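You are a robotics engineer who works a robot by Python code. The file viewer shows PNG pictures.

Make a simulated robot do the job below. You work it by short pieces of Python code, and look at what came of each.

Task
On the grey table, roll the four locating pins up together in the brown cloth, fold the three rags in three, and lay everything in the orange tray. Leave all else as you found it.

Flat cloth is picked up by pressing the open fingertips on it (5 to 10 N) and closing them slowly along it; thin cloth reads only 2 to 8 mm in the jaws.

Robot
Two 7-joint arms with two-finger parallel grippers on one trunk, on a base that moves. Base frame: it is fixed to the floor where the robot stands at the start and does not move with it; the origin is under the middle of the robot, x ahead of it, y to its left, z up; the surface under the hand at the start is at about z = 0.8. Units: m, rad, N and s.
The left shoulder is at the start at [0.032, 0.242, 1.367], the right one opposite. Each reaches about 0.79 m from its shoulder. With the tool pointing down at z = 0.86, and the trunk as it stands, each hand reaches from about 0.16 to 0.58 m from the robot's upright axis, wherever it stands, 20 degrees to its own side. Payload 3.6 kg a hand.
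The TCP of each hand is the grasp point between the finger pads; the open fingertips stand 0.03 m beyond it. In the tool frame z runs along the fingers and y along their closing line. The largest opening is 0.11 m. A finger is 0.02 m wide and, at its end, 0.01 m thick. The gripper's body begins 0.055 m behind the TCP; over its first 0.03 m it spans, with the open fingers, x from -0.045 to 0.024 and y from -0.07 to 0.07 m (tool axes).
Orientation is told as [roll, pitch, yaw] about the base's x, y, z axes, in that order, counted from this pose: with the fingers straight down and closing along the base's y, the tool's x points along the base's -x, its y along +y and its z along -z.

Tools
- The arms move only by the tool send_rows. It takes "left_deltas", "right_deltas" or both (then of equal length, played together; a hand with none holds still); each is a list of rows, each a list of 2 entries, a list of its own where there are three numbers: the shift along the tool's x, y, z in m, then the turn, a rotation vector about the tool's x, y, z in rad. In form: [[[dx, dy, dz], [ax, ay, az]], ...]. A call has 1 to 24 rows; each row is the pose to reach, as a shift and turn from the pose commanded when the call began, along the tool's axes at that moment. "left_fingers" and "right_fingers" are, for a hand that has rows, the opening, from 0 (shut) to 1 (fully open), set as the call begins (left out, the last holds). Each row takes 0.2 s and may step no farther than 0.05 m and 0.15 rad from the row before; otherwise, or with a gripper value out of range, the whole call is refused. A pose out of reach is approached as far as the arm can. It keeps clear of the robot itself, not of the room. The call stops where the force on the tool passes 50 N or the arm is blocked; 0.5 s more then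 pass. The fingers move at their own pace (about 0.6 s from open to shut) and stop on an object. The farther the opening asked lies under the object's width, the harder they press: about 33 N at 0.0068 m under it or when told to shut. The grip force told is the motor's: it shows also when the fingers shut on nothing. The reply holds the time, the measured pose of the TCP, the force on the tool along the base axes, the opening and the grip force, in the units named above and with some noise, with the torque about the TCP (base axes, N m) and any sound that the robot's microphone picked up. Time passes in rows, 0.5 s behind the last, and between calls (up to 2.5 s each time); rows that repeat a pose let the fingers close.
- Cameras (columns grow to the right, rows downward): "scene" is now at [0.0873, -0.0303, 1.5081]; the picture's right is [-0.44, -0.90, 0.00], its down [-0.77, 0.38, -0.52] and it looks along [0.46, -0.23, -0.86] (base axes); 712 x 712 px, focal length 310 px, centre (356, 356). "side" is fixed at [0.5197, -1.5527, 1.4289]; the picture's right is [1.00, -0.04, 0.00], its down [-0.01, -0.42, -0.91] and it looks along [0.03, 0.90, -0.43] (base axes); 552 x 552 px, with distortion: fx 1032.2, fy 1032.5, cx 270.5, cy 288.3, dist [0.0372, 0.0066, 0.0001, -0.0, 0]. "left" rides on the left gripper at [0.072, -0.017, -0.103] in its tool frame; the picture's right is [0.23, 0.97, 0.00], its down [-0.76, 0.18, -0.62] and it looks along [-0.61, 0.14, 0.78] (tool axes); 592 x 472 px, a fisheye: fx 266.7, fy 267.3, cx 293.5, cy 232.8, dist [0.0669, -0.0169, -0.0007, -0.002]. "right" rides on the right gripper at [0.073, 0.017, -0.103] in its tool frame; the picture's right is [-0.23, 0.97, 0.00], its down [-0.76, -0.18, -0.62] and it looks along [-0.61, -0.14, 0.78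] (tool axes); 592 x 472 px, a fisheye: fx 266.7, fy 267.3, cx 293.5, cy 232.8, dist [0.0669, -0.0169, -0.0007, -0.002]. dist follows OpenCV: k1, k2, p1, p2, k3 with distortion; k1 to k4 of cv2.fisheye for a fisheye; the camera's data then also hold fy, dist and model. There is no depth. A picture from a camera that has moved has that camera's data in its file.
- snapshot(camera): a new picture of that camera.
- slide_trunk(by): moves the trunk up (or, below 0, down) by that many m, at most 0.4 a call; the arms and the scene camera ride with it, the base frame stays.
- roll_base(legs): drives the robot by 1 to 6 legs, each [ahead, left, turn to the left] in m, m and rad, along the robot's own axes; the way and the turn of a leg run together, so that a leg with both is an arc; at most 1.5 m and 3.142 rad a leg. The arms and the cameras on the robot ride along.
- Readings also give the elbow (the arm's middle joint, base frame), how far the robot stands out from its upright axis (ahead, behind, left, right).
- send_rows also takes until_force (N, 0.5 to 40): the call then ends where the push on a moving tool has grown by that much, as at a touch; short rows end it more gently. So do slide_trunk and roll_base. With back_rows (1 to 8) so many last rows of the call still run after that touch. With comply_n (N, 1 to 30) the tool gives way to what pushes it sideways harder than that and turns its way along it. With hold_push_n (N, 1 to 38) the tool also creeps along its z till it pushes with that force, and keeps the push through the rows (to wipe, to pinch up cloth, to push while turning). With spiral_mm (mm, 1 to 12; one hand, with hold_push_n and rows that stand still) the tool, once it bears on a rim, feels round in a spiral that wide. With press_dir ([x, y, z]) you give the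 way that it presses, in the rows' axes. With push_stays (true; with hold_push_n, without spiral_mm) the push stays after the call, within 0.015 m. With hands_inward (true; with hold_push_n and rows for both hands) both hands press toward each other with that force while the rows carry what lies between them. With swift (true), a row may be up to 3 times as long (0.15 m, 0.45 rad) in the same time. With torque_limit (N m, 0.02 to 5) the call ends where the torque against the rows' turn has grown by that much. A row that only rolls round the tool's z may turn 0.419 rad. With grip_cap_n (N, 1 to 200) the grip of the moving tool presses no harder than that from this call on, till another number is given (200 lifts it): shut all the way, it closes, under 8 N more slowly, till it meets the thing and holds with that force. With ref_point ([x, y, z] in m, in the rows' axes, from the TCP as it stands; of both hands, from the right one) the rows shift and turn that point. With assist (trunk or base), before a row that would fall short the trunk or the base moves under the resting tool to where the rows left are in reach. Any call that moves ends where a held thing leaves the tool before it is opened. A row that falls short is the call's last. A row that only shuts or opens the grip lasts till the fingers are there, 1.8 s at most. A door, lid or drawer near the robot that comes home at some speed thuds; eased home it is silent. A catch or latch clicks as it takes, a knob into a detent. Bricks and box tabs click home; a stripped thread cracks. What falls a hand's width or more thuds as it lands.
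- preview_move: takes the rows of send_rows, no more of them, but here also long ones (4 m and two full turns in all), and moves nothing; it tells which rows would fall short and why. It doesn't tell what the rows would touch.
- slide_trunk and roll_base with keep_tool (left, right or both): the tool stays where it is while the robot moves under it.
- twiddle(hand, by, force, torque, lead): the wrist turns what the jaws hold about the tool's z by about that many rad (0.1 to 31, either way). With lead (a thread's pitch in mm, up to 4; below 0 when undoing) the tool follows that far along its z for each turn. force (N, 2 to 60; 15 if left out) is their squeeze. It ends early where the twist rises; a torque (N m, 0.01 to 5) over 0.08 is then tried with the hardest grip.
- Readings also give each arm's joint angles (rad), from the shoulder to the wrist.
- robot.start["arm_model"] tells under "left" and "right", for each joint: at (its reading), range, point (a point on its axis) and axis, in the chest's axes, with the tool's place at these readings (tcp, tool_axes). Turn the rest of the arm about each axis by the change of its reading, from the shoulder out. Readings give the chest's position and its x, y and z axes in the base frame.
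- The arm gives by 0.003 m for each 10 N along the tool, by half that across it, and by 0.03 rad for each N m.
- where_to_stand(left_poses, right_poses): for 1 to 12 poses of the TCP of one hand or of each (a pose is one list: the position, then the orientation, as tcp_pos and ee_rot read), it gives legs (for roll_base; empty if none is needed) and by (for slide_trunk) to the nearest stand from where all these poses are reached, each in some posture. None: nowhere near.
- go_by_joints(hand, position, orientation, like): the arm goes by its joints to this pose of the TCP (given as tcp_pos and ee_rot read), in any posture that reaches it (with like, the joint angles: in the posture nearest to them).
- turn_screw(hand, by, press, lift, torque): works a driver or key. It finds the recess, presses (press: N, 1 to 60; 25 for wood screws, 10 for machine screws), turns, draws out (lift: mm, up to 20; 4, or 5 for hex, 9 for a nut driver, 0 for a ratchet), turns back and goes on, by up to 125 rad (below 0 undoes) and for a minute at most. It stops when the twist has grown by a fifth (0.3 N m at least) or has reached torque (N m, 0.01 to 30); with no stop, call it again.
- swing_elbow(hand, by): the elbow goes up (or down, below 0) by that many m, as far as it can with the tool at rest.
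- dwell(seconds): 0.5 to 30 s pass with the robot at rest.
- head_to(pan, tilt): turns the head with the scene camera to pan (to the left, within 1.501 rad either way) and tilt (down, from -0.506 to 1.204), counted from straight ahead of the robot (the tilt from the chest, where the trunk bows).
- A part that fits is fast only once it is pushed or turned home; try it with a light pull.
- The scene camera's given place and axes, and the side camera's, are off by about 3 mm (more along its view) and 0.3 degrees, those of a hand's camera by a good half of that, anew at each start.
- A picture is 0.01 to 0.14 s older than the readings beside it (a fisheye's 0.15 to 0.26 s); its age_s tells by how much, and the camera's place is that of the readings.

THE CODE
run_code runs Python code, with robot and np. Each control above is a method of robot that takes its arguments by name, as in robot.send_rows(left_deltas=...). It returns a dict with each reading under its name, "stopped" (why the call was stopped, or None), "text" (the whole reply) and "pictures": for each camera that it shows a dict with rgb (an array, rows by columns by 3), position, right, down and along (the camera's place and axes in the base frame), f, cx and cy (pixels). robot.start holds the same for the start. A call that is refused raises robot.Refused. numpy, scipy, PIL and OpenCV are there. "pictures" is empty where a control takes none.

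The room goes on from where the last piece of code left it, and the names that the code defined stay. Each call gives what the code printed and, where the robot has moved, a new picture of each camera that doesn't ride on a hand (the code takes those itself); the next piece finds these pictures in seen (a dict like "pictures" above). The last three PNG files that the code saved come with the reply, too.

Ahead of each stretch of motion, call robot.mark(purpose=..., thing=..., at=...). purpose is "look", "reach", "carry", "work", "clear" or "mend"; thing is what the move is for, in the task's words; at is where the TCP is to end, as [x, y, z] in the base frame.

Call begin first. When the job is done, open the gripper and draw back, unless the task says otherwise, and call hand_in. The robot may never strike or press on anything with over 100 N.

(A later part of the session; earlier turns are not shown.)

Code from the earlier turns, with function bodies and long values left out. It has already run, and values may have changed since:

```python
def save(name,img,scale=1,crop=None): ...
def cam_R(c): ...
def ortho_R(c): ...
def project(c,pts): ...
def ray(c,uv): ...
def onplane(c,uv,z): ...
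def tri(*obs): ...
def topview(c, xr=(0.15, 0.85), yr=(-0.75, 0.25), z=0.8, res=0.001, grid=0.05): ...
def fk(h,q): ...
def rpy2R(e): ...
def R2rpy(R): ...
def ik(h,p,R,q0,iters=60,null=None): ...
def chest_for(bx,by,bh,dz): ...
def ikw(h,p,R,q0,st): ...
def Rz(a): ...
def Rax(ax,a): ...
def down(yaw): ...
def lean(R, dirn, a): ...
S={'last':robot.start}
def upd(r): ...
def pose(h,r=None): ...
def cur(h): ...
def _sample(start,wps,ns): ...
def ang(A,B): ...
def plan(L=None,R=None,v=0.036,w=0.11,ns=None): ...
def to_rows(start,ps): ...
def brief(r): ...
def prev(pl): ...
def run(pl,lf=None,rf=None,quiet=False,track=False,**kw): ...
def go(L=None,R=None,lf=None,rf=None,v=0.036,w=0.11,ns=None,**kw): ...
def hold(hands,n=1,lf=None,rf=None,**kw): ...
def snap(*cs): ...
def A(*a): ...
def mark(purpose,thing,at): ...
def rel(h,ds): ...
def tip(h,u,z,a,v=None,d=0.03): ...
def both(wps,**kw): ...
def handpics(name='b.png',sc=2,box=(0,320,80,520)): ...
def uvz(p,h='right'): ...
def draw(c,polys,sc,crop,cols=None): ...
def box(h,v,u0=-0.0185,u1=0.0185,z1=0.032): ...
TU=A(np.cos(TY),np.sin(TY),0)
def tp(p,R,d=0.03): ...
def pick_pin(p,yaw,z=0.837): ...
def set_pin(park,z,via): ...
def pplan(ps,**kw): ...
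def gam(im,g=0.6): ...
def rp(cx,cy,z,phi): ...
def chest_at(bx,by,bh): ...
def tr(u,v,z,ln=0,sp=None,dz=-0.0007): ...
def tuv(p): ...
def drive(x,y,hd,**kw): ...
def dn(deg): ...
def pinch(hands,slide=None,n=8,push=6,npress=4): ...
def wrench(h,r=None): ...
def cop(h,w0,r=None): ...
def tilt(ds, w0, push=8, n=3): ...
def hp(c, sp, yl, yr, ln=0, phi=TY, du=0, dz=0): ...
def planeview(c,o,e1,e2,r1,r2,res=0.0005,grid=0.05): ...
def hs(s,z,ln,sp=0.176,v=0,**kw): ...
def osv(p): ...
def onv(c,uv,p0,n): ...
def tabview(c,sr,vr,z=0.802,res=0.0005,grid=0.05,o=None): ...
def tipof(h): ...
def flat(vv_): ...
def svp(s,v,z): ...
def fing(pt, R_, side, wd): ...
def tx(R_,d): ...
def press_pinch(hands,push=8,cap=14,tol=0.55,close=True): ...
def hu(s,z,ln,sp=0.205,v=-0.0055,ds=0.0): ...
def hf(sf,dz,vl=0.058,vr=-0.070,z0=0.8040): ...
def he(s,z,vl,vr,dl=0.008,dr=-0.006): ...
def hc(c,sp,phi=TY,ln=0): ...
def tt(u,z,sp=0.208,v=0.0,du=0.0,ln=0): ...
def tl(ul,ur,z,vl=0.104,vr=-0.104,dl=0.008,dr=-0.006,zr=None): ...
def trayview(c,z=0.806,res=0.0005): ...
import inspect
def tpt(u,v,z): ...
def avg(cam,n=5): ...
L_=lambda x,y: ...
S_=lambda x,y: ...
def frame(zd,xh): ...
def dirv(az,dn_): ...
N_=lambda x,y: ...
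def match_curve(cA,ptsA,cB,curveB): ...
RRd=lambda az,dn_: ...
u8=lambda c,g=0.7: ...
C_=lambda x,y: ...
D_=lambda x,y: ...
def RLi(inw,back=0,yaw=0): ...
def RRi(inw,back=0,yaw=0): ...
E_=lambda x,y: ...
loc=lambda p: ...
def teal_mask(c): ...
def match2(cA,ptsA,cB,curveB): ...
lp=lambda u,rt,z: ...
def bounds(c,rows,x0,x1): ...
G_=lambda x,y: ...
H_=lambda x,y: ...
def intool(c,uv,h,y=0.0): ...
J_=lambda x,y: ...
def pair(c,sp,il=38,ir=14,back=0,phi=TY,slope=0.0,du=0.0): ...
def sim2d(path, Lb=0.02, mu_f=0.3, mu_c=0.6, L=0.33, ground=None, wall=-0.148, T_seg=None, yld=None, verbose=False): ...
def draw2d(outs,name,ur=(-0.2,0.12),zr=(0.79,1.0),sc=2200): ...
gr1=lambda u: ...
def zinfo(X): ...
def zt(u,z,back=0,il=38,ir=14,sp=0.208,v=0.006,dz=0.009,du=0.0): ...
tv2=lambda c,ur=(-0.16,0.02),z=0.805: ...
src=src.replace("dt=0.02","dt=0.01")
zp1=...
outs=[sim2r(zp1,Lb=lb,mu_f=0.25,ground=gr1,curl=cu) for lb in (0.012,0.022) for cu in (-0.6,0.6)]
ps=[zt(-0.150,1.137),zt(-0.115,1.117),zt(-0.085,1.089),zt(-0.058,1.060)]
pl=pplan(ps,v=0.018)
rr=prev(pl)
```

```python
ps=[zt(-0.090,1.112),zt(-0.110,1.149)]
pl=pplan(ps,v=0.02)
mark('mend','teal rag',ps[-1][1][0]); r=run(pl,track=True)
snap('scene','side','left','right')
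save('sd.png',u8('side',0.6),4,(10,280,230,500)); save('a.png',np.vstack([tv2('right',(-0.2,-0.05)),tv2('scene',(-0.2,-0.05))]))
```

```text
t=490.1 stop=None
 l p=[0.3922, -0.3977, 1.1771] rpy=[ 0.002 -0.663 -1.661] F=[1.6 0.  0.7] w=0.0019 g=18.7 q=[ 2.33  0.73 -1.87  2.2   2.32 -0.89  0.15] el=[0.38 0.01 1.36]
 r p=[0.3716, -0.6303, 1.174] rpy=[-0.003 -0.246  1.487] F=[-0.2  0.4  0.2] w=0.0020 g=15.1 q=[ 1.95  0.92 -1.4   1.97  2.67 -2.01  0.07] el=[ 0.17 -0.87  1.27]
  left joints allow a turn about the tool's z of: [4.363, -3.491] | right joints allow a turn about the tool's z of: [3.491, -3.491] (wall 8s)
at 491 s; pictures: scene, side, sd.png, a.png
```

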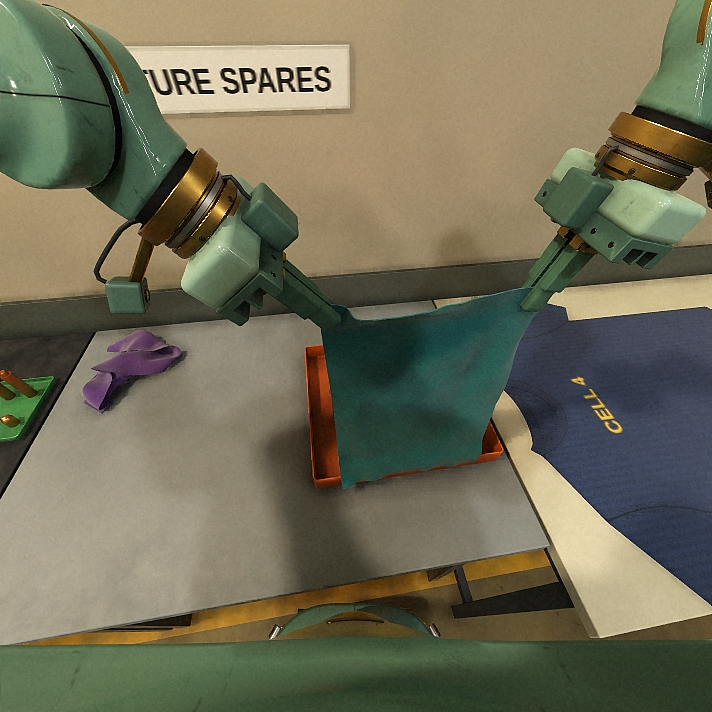

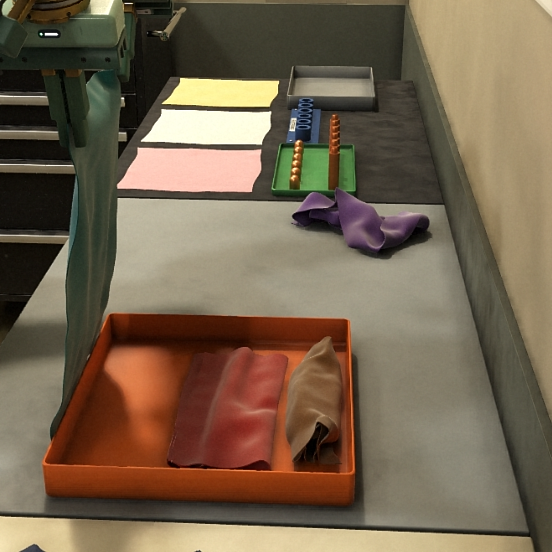

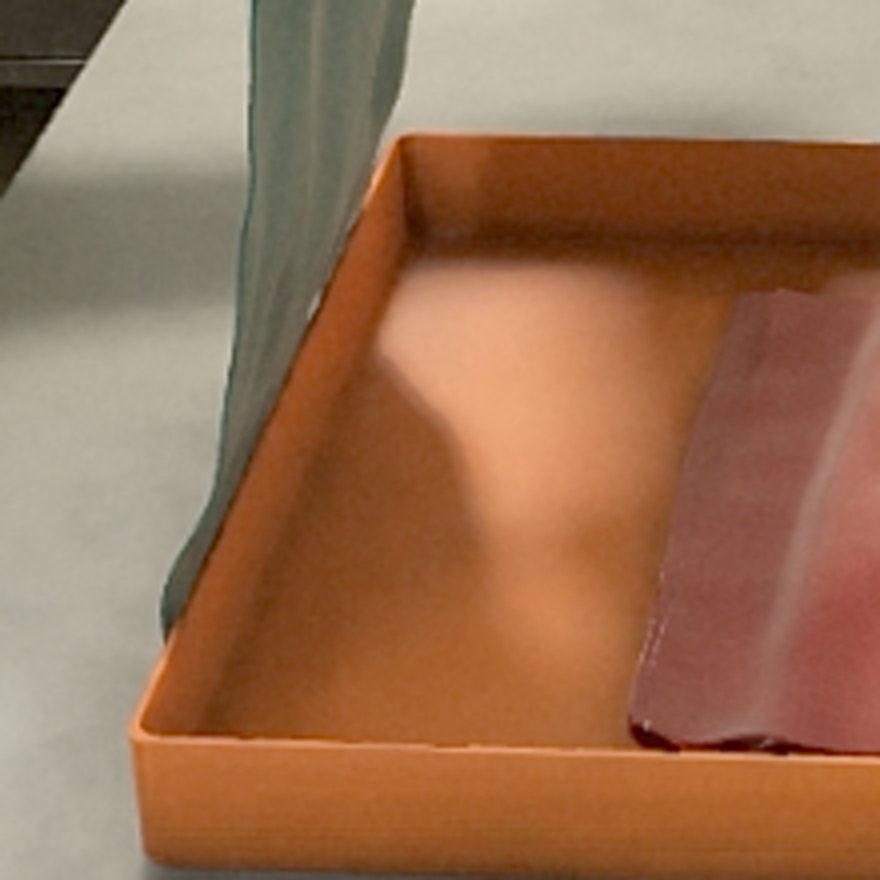

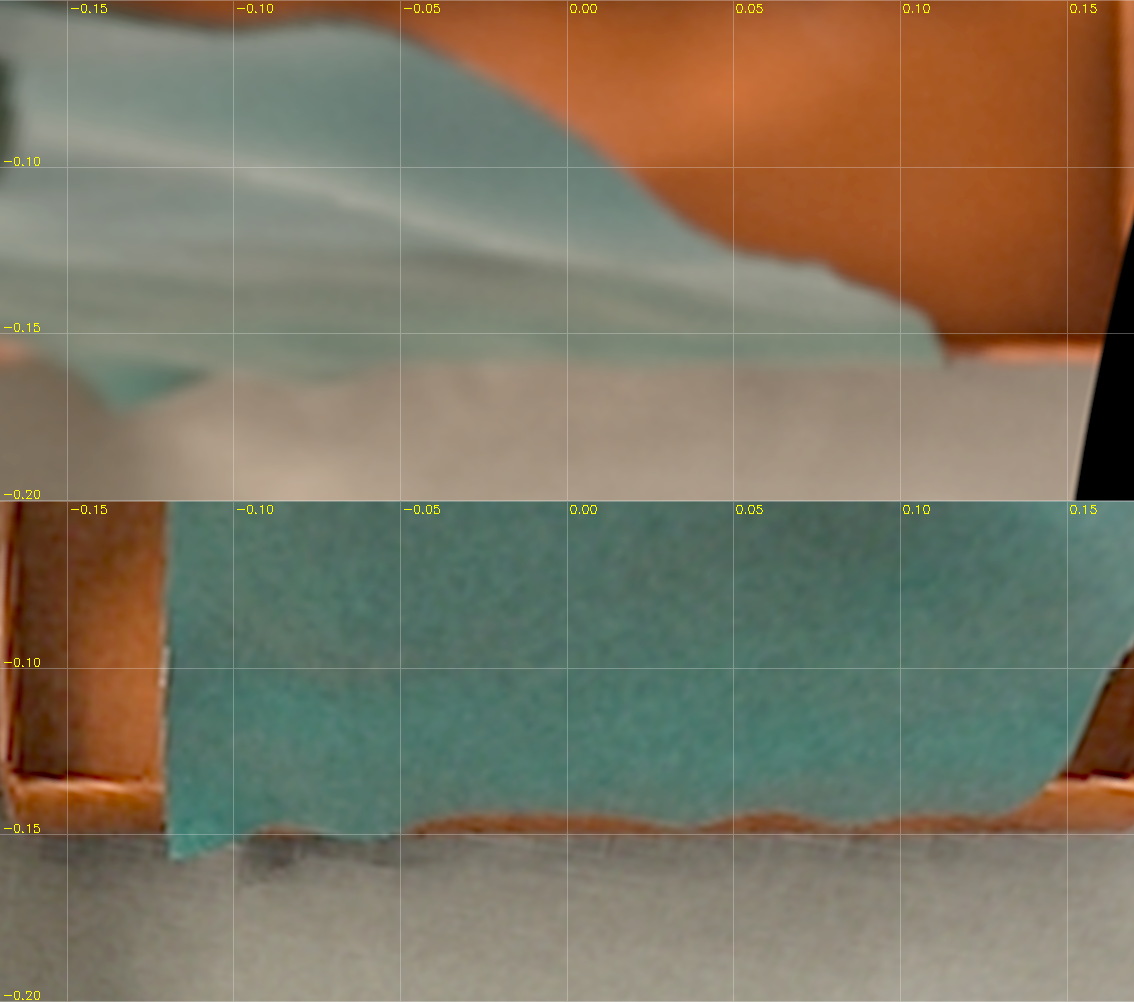

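```python
ps=[zt(-0.085,1.137),zt(-0.064,1.112),zt(-0.048,1.076),zt(-0.038,1.046)]
pl=pplan(ps,v=0.018)
mark('work','teal rag',ps[-1][1][0]); r=run(pl,track=True)
snap('scene','side','left','right')
save('sd.png',u8('side',0.6),4,(10,280,230,500)); save('a.png',np.vstack([tv2('right',(-0.18,0.0)),tv2('scene',(-0.18,0.0))]))
```

```text
t=493.0 stop=None
 l p=[0.4638, -0.4042, 1.0736] rpy=[ 0.004 -0.663 -1.663] F=[ 1.4 -0.4  1.1] w=0.0019 g=18.2 q=[ 2.02  0.7  -1.95  2.01  2.12 -0.79 -0.08] el=[ 0.42 -0.01  1.29]
 r p=[0.4434, -0.6365, 1.0714] rpy=[-0.004 -0.25   1.489] F=[-0.4  0.6  0.5] w=0.0020 g=15.5 q=[ 1.66  0.8  -1.39  1.77  2.34 -1.87 -0.16] el=[ 0.21 -0.85  1.21]
  left joints allow a turn about the tool's z of: [3.142, -3.84] | right joints allow a turn about the tool's z of: [3.84, -3.491] (wall 10s)
at 493 s; pictures: scene, side, sd.png, a.png
```

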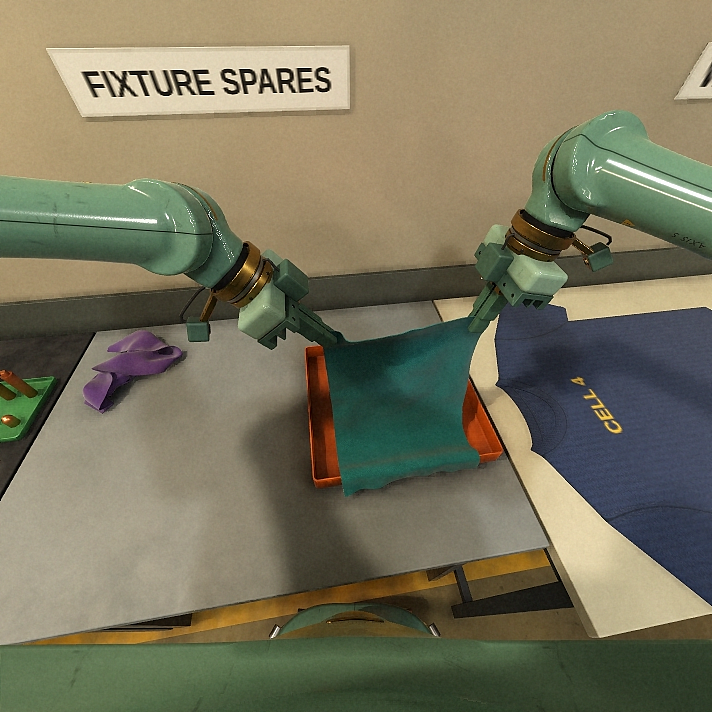

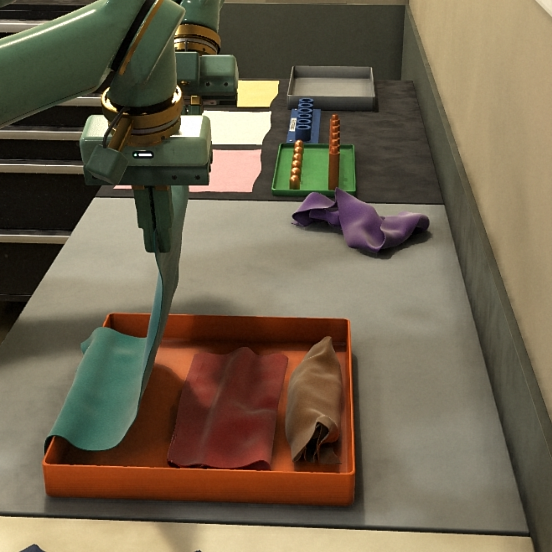

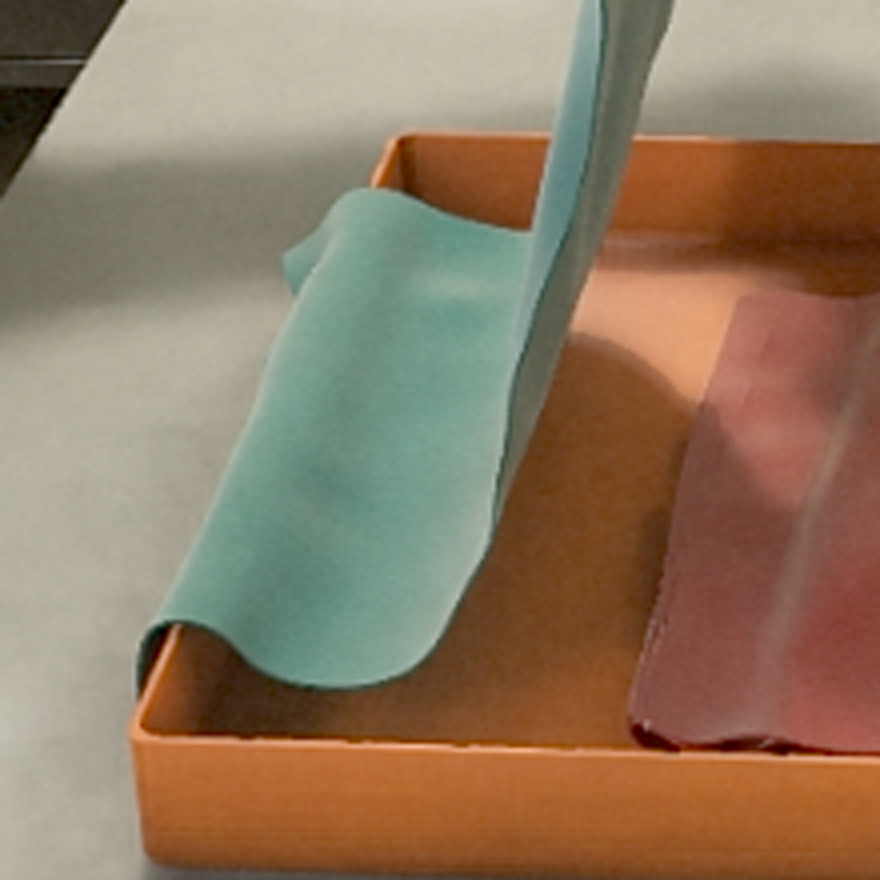

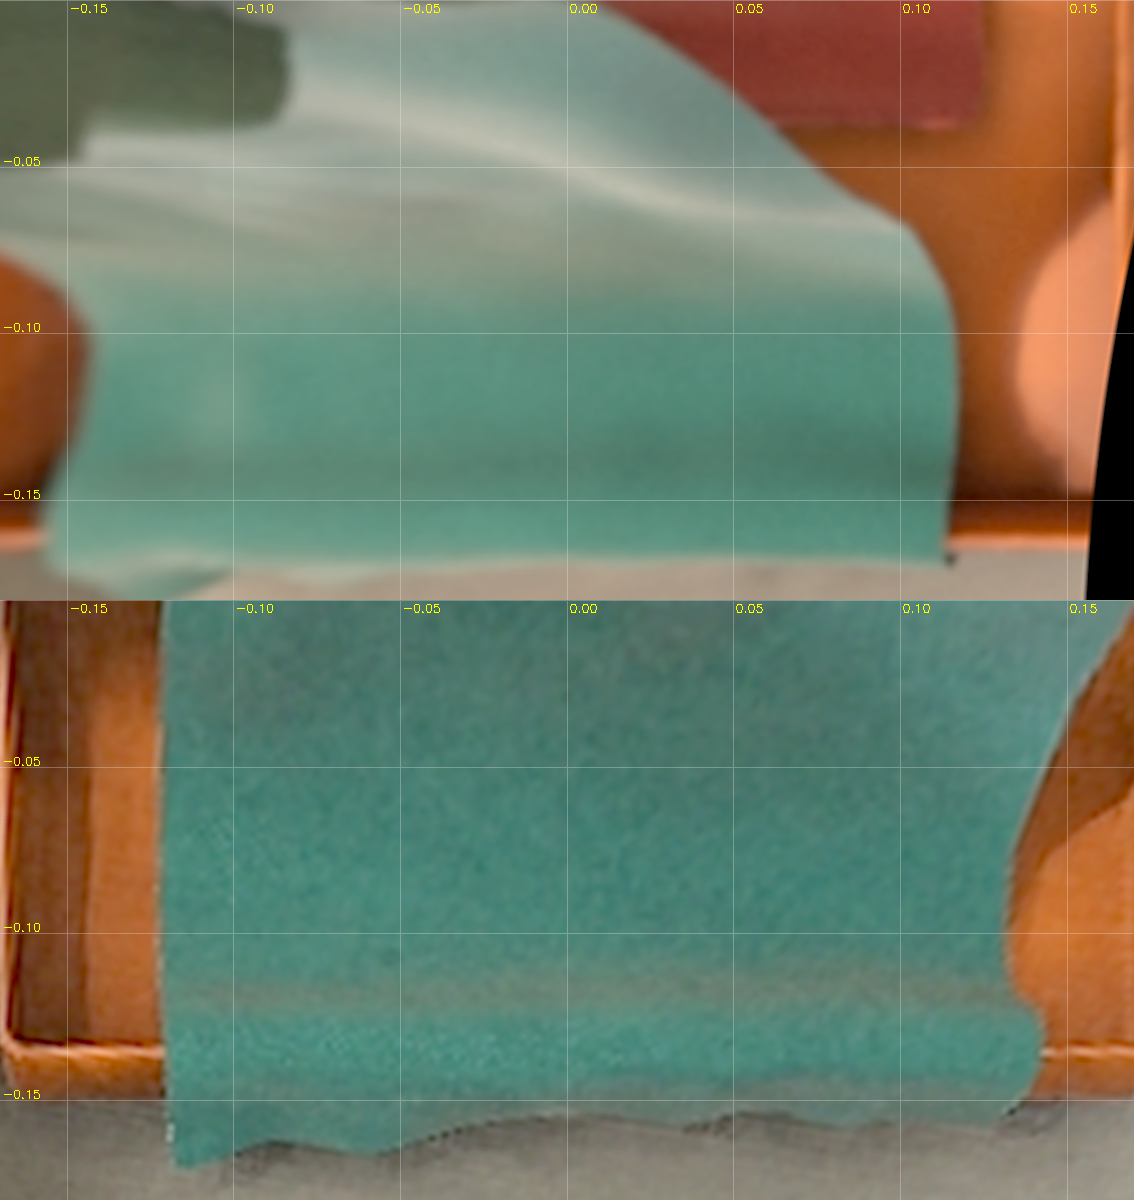

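```python
ps=[zt(-0.005,1.012),zt(0.035,0.982),zt(0.066,0.968)]
pl=pplan(ps,v=0.018); rr=prev(pl)
if 'every row' in rr['text']:
    mark('work','teal rag',ps[-1][1][0]); r=run(pl,track=True)
    snap('scene','side','left','right')
    save('sd.png',u8('side',0.6),4,(10,280,330,500)); save('a.png',np.vstack([tv2('right',(-0.18,0.0)),tv2('scene',(-0.18,0.0))]))
```

```text
preview n=8: every row is in reach
t=495.5 stop=None
 l p=[0.5677, -0.4133, 0.9957] rpy=[ 0.    -0.667 -1.656] F=[ 1.5 -0.9  1.2] w=0.0019 g=18.7 q=[ 1.74  0.58 -1.85  1.52  2.28 -0.88 -0.49] el=[ 0.44 -0.05  1.22]
 r p=[0.5472, -0.6452, 0.993] rpy=[-0.002 -0.243  1.482] F=[-0.4  1.1  0.5] w=0.0020 g=15.4 q=[ 1.51  0.5  -1.36  1.2   2.15 -1.81 -0.48] el=[ 0.27 -0.79  1.17]
  left joints allow a turn about the tool's z of: [2.793, -3.84] | right joints allow a turn about the tool's z of: [4.014, -2.793] (wall 11s)
at 496 s; pictures: scene, side, sd.png, a.png
```

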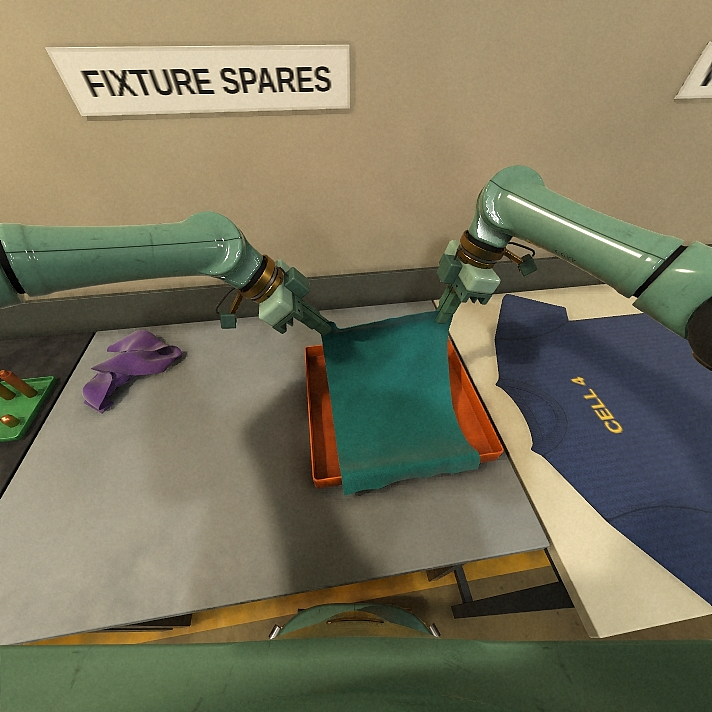

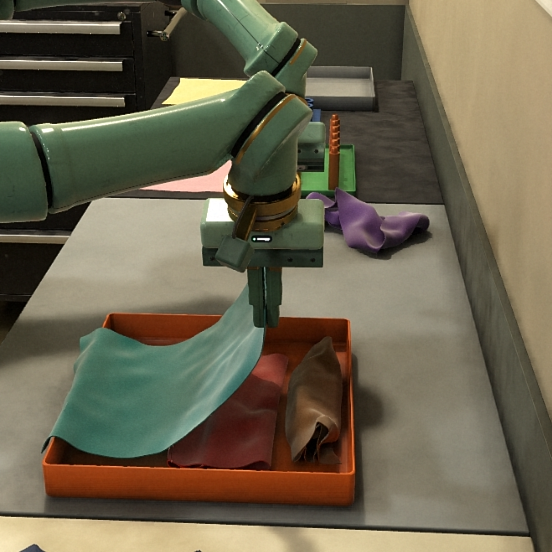

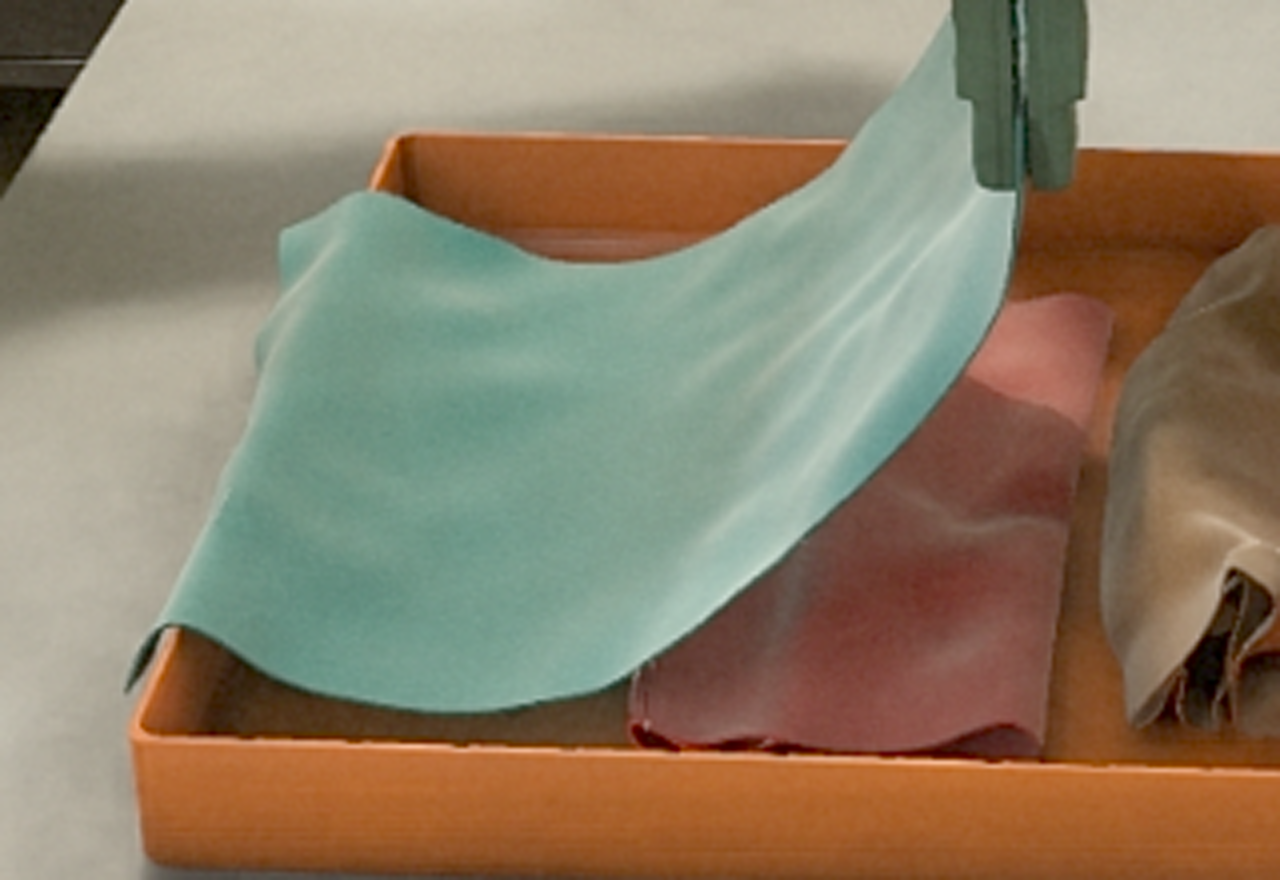

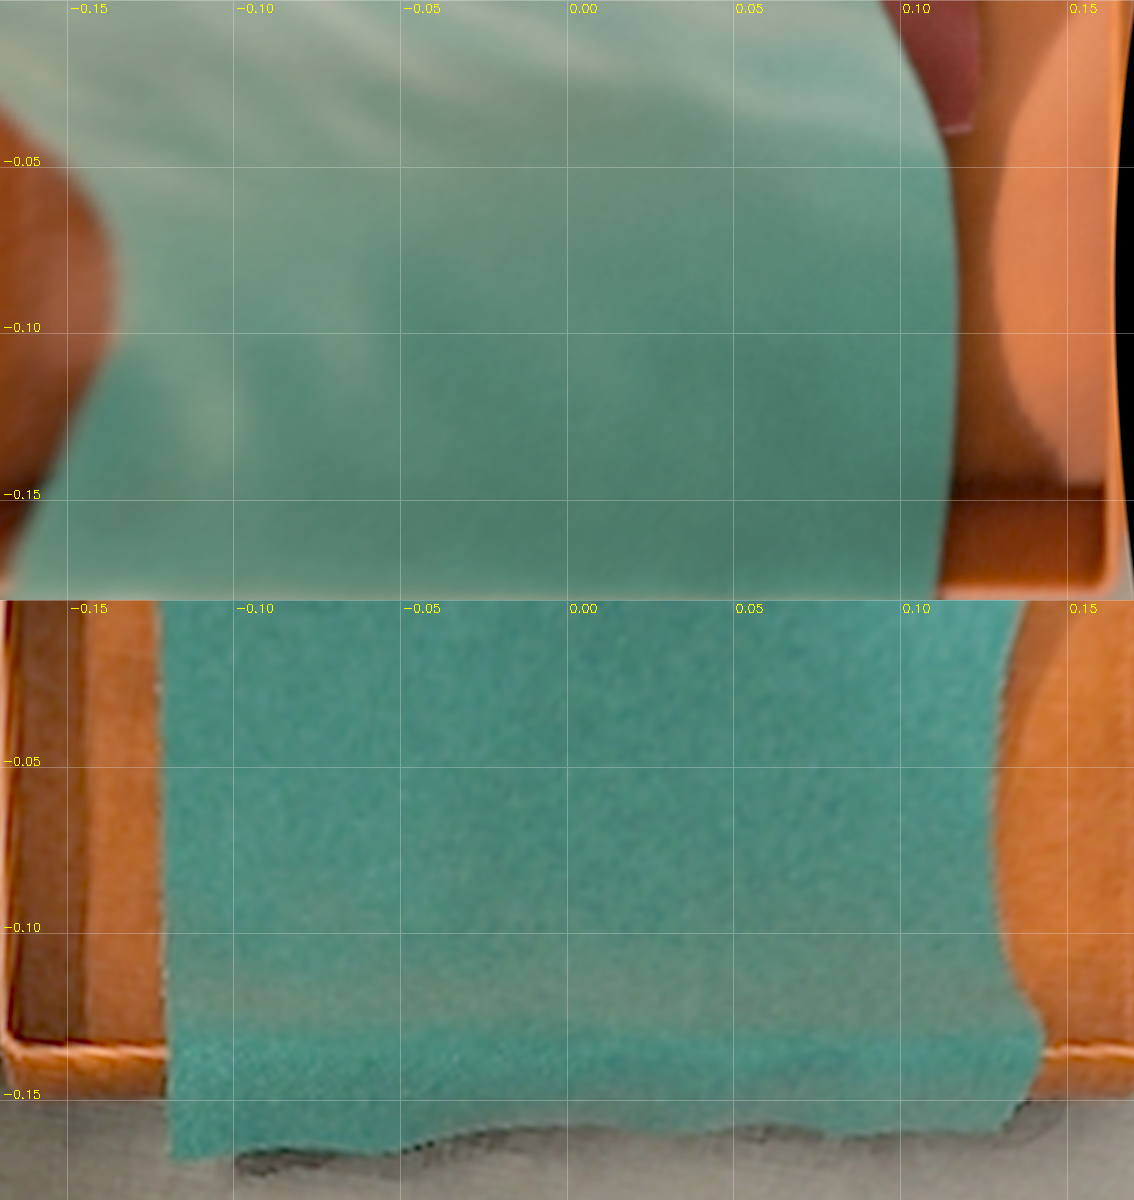

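```python
ps=[zt(0.070,0.935),zt(0.072,0.895)]
pl=pplan(ps,v=0.022); rr=prev(pl)
if 'every row' in rr['text']:
    mark('work','teal rag',zt(0.153,0.895)[1][0]); r=run(pl,track=True,quiet=True)
    b=np.array(S['last']['robot x, y, heading'])
    r=drive(b[0]+0.081*TU[0],b[1]+0.081*TU[1],b[2]); print(tuv(tipof('left')),tuv(tipof('right')))
    snap('scene','side','left','right')
    save('sd.png',u8('side',0.6),3,(10,280,420,500)); save('a.png',tv2('scene',(-0.18,0.0)))
```

```text
preview n=4: every row is in reach
t=500.3 stop=None
 l p=[0.6538, -0.4207, 0.9227] rpy=[ 0.    -0.668 -1.658] F=[ 1.4 -0.9  0.8] w=0.0019 g=18.0 q=[ 1.58  0.53 -1.86  1.4   2.24 -0.79 -0.63] el=[ 0.52 -0.07  1.17]
 r p=[0.6344, -0.6529, 0.9199] rpy=[-0.002 -0.244  1.48 ] F=[-0.3  1.3  0.2] w=0.0020 g=15.6 q=[ 1.38  0.45 -1.35  1.08  2.01 -1.68 -0.62] el=[ 0.35 -0.78  1.13]
base [0.0999, -0.3545, -0.241]
[0.152 0.109] [ 0.153 -0.098]
at 500 s; pictures: scene, side, sd.png, a.png
```

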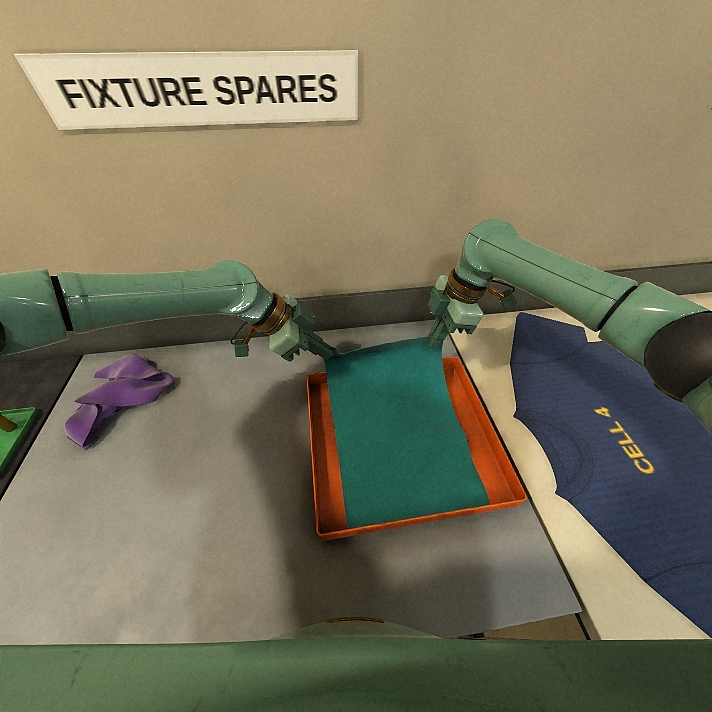

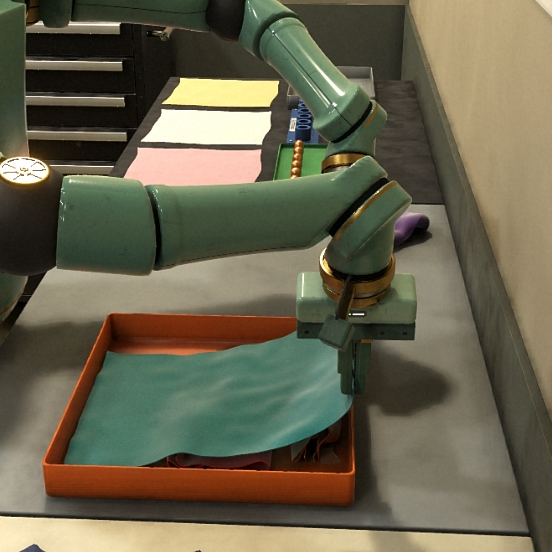

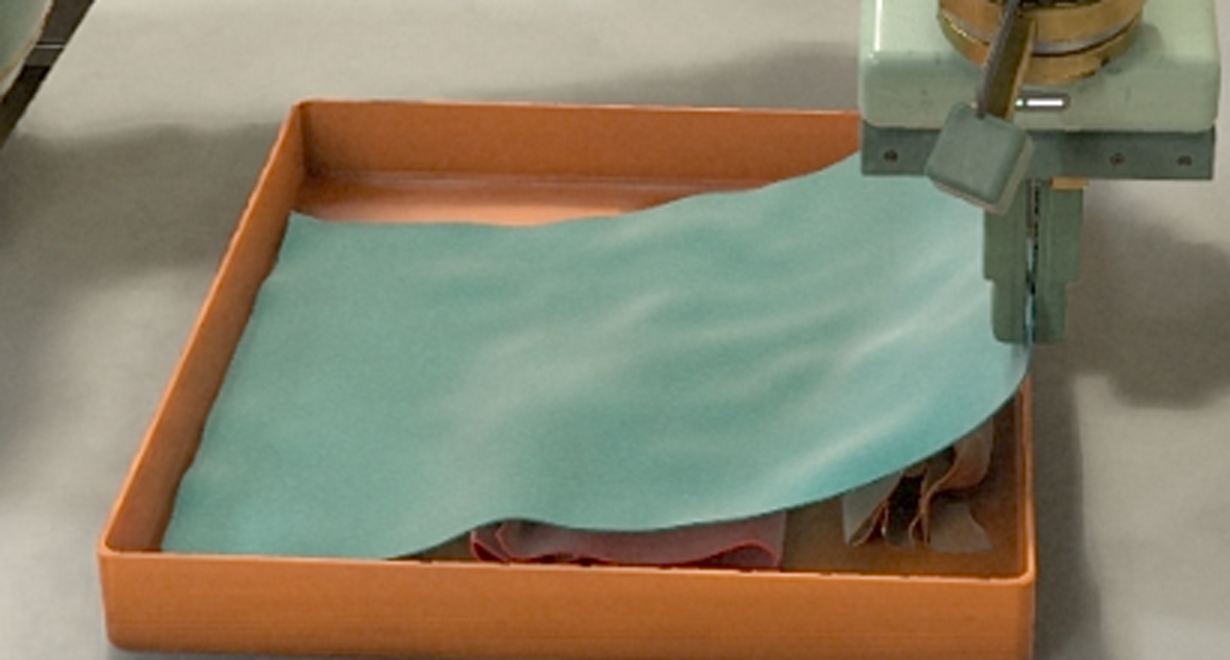

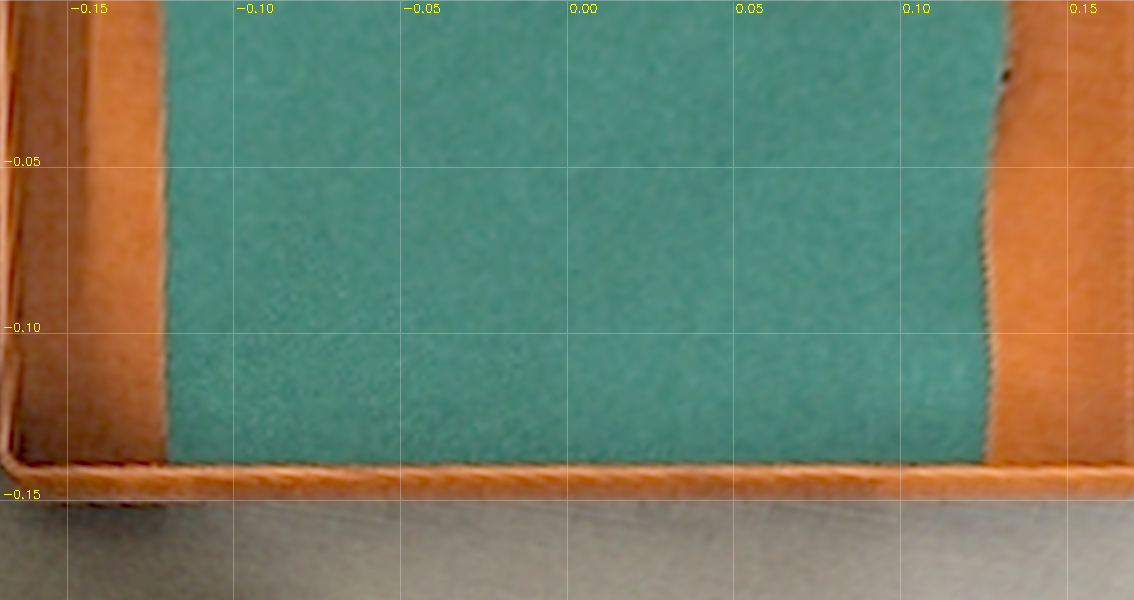

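```python
pre_=[(-0.143,1.145,0,0),(-0.120,1.112,0,0.4),(0.0,1.0,0,0.8),(0.10,0.905,0,0.8),(0.14,0.895,0,0.4)]
zp=[(0.115,0.915,0,0.3),(0.072,0.955,0,0.4),(0.028,0.995,0,0.4),(-0.015,1.012,0,0.4),(-0.05,1.0,0,0.4),(-0.10,0.964,0,0.6),(-0.148,0.927,0,0.6),(-0.154,0.907,0,0.3),(-0.135,0.894,-6,0.4),(-0.10,0.873,-12,0.4),(-0.072,0.847,-16,0.4),(-0.058,0.820,-16,0.5)]
outs=[sim2d(pre_+zp,Lb=lb,mu_f=mf,ground=gr1,L=0.335)[3:] for lb in (0.012,0.02) for mf in (0.25,0.5)]
draw2d(outs,'s.png'); [print(o_[0][0],zinfo(o_[-1])) for o_ in outs]
ps=[zt(u,z,b_) for u,z,b_,_ in zp]; pl=pplan(ps,v=0.022); rr=prev(pl)
```

```text
[-0.148  0.803] {'edge': np.float64(-0.148), 'f1': np.float64(-0.035), 's1': np.float64(0.12), 'f2': np.float64(-0.141), 's2': np.float64(0.235), 'h1': np.float64(0.017), 'h2': np.float64(0.012)}
[-0.148  0.803] {'edge': np.float64(-0.148), 'f1': np.float64(-0.035), 's1': np.float64(0.12), 'f2': np.float64(-0.141), 's2': np.float64(0.235), 'h1': np.float64(0.017), 'h2': np.float64(0.012)}
[-0.147  0.803] {'edge': np.float64(-0.146), 'f1': np.float64(-0.038), 's1': np.float64(0.115), 'f2': np.float64(-0.146), 's2': np.float64(0.235), 'h1': np.float64(0.019), 'h2': np.float64(0.019)}
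[-0.145  0.803] {'edge': np.float64(-0.145), 'f1': np.float64(-0.038), 's1': np.float64(0.115), 'f2': np.float64(-0.146), 's2': np.float64(0.235), 'h1': np.float64(0.02), 'h2': np.float64(0.019)}
preview n=28: left hand would fall short: row 16, 17 (row 16: joint 4 at its end (1 is at the shoulder); short by 0.03 m and 0.0 rad; another posture of the arm reaches the last pose; with assist the robot looks for a place from which the rows are in reach)
at 500 s; pictures: scene, side, s.png
```

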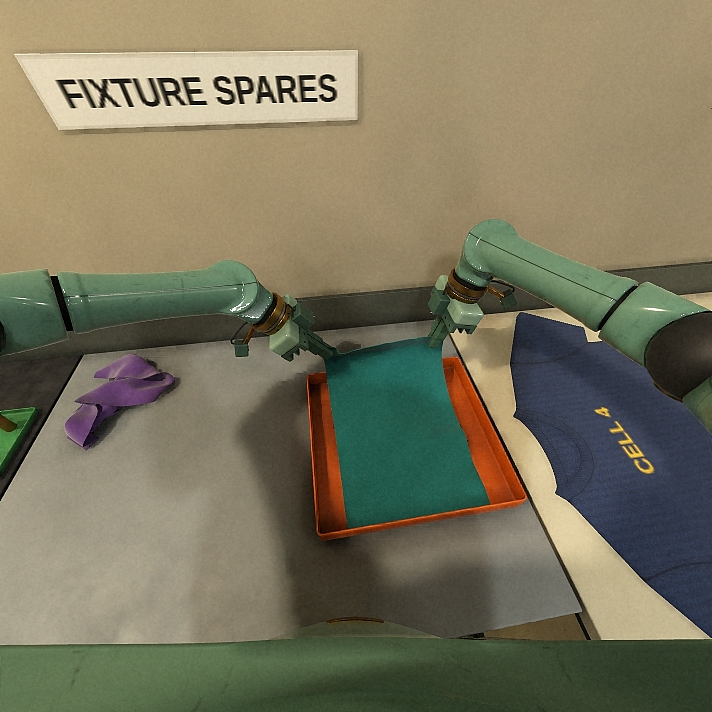

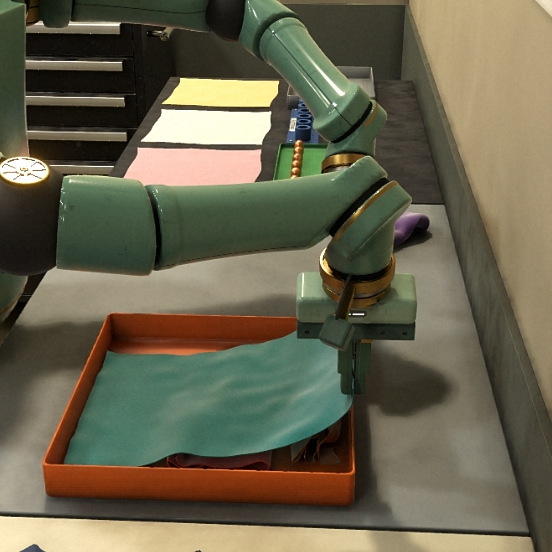

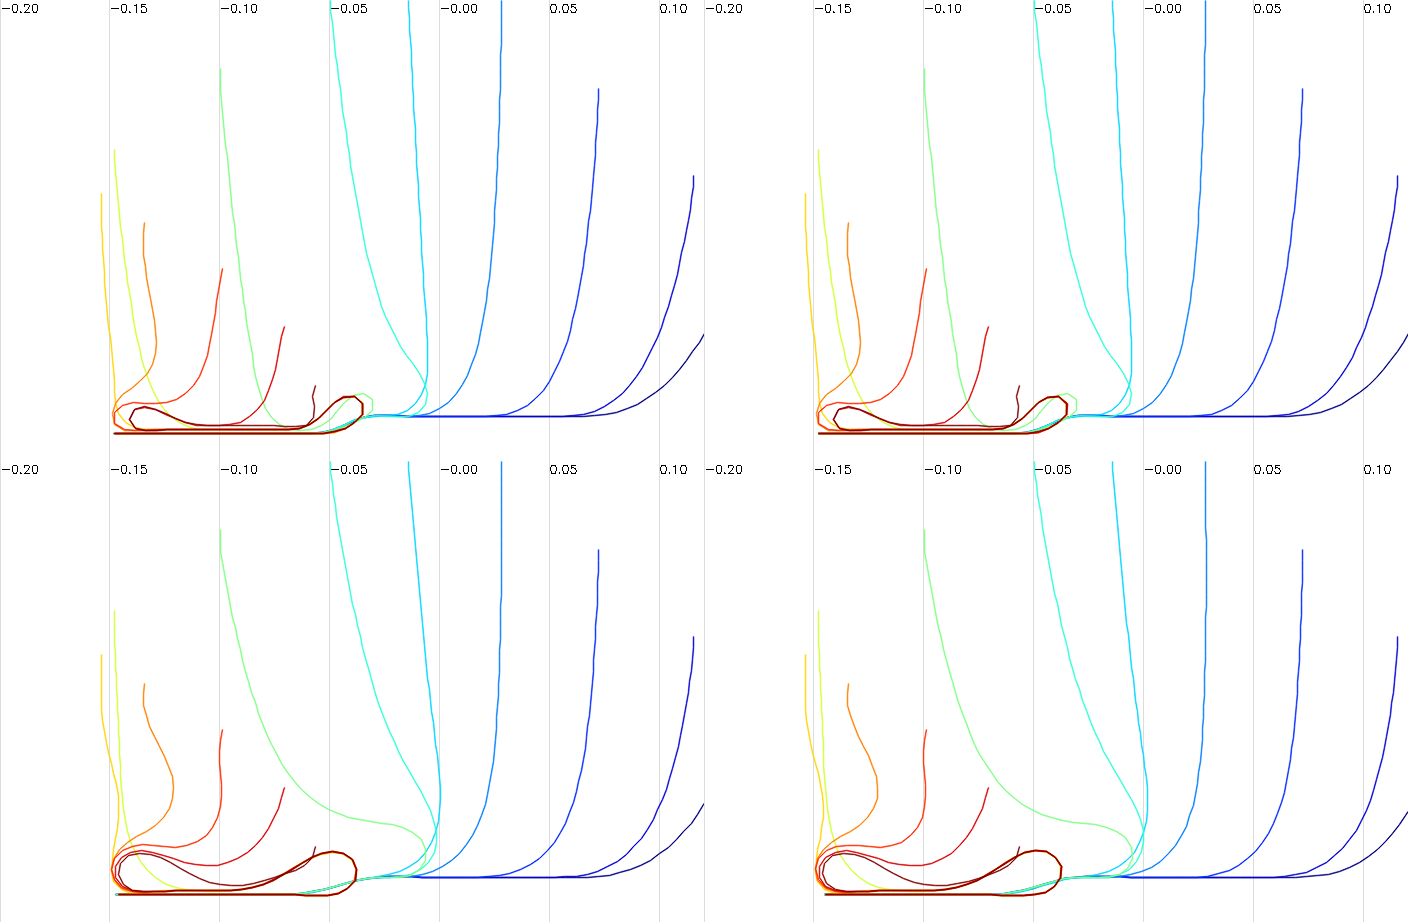

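```python
bk=[0,0,0,-3,-7,-12,-15,-15,-15,-15,-16,-16]
ps=[zt(u,z,b_,il=35,v=0.004) for (u,z,_,_),b_ in zip(zp,bk)]
pl=pplan(ps,v=0.022); rr=prev(pl)
if 'every row' in rr['text']:
    ps1=ps[:6]+[zt(-0.132,0.940,-15,il=35,v=0.004)]
    mark('work','teal rag',ps1[-1][1][0]); r=run(pplan(ps1,v=0.022),track=True)
    snap('scene','side','left','right')
    save('sd.png',u8('side',0.6),4,(10,280,330,500)); handpics('hp.png',2,(0,300,100,500))
```

```text
preview n=28: every row is in reach
t=504.3 stop=None
 l p=[0.3764, -0.3996, 0.9684] rpy=[-0.316 -0.585 -1.477] F=[1.3 0.2 1.3] w=0.0019 g=18.5 q=[ 1.89  0.56 -2.17  2.38  1.39 -0.52  0.66] el=[ 0.52 -0.06  1.25]
 r p=[0.3563, -0.6306, 0.9638] rpy=[ 0.269 -0.236  1.417] F=[-0.3  0.3  0.2] w=0.0020 g=15.4 q=[ 1.39  1.07 -1.49  2.24  2.22 -1.73 -0.01] el=[ 0.21 -0.9   1.17]
  left joints allow a turn about the tool's z of: [5.585, -2.269] | right joints allow a turn about the tool's z of: [3.491, -3.665] (wall 52s)
at 505 s; pictures: scene, side, sd.png, hp.png
```

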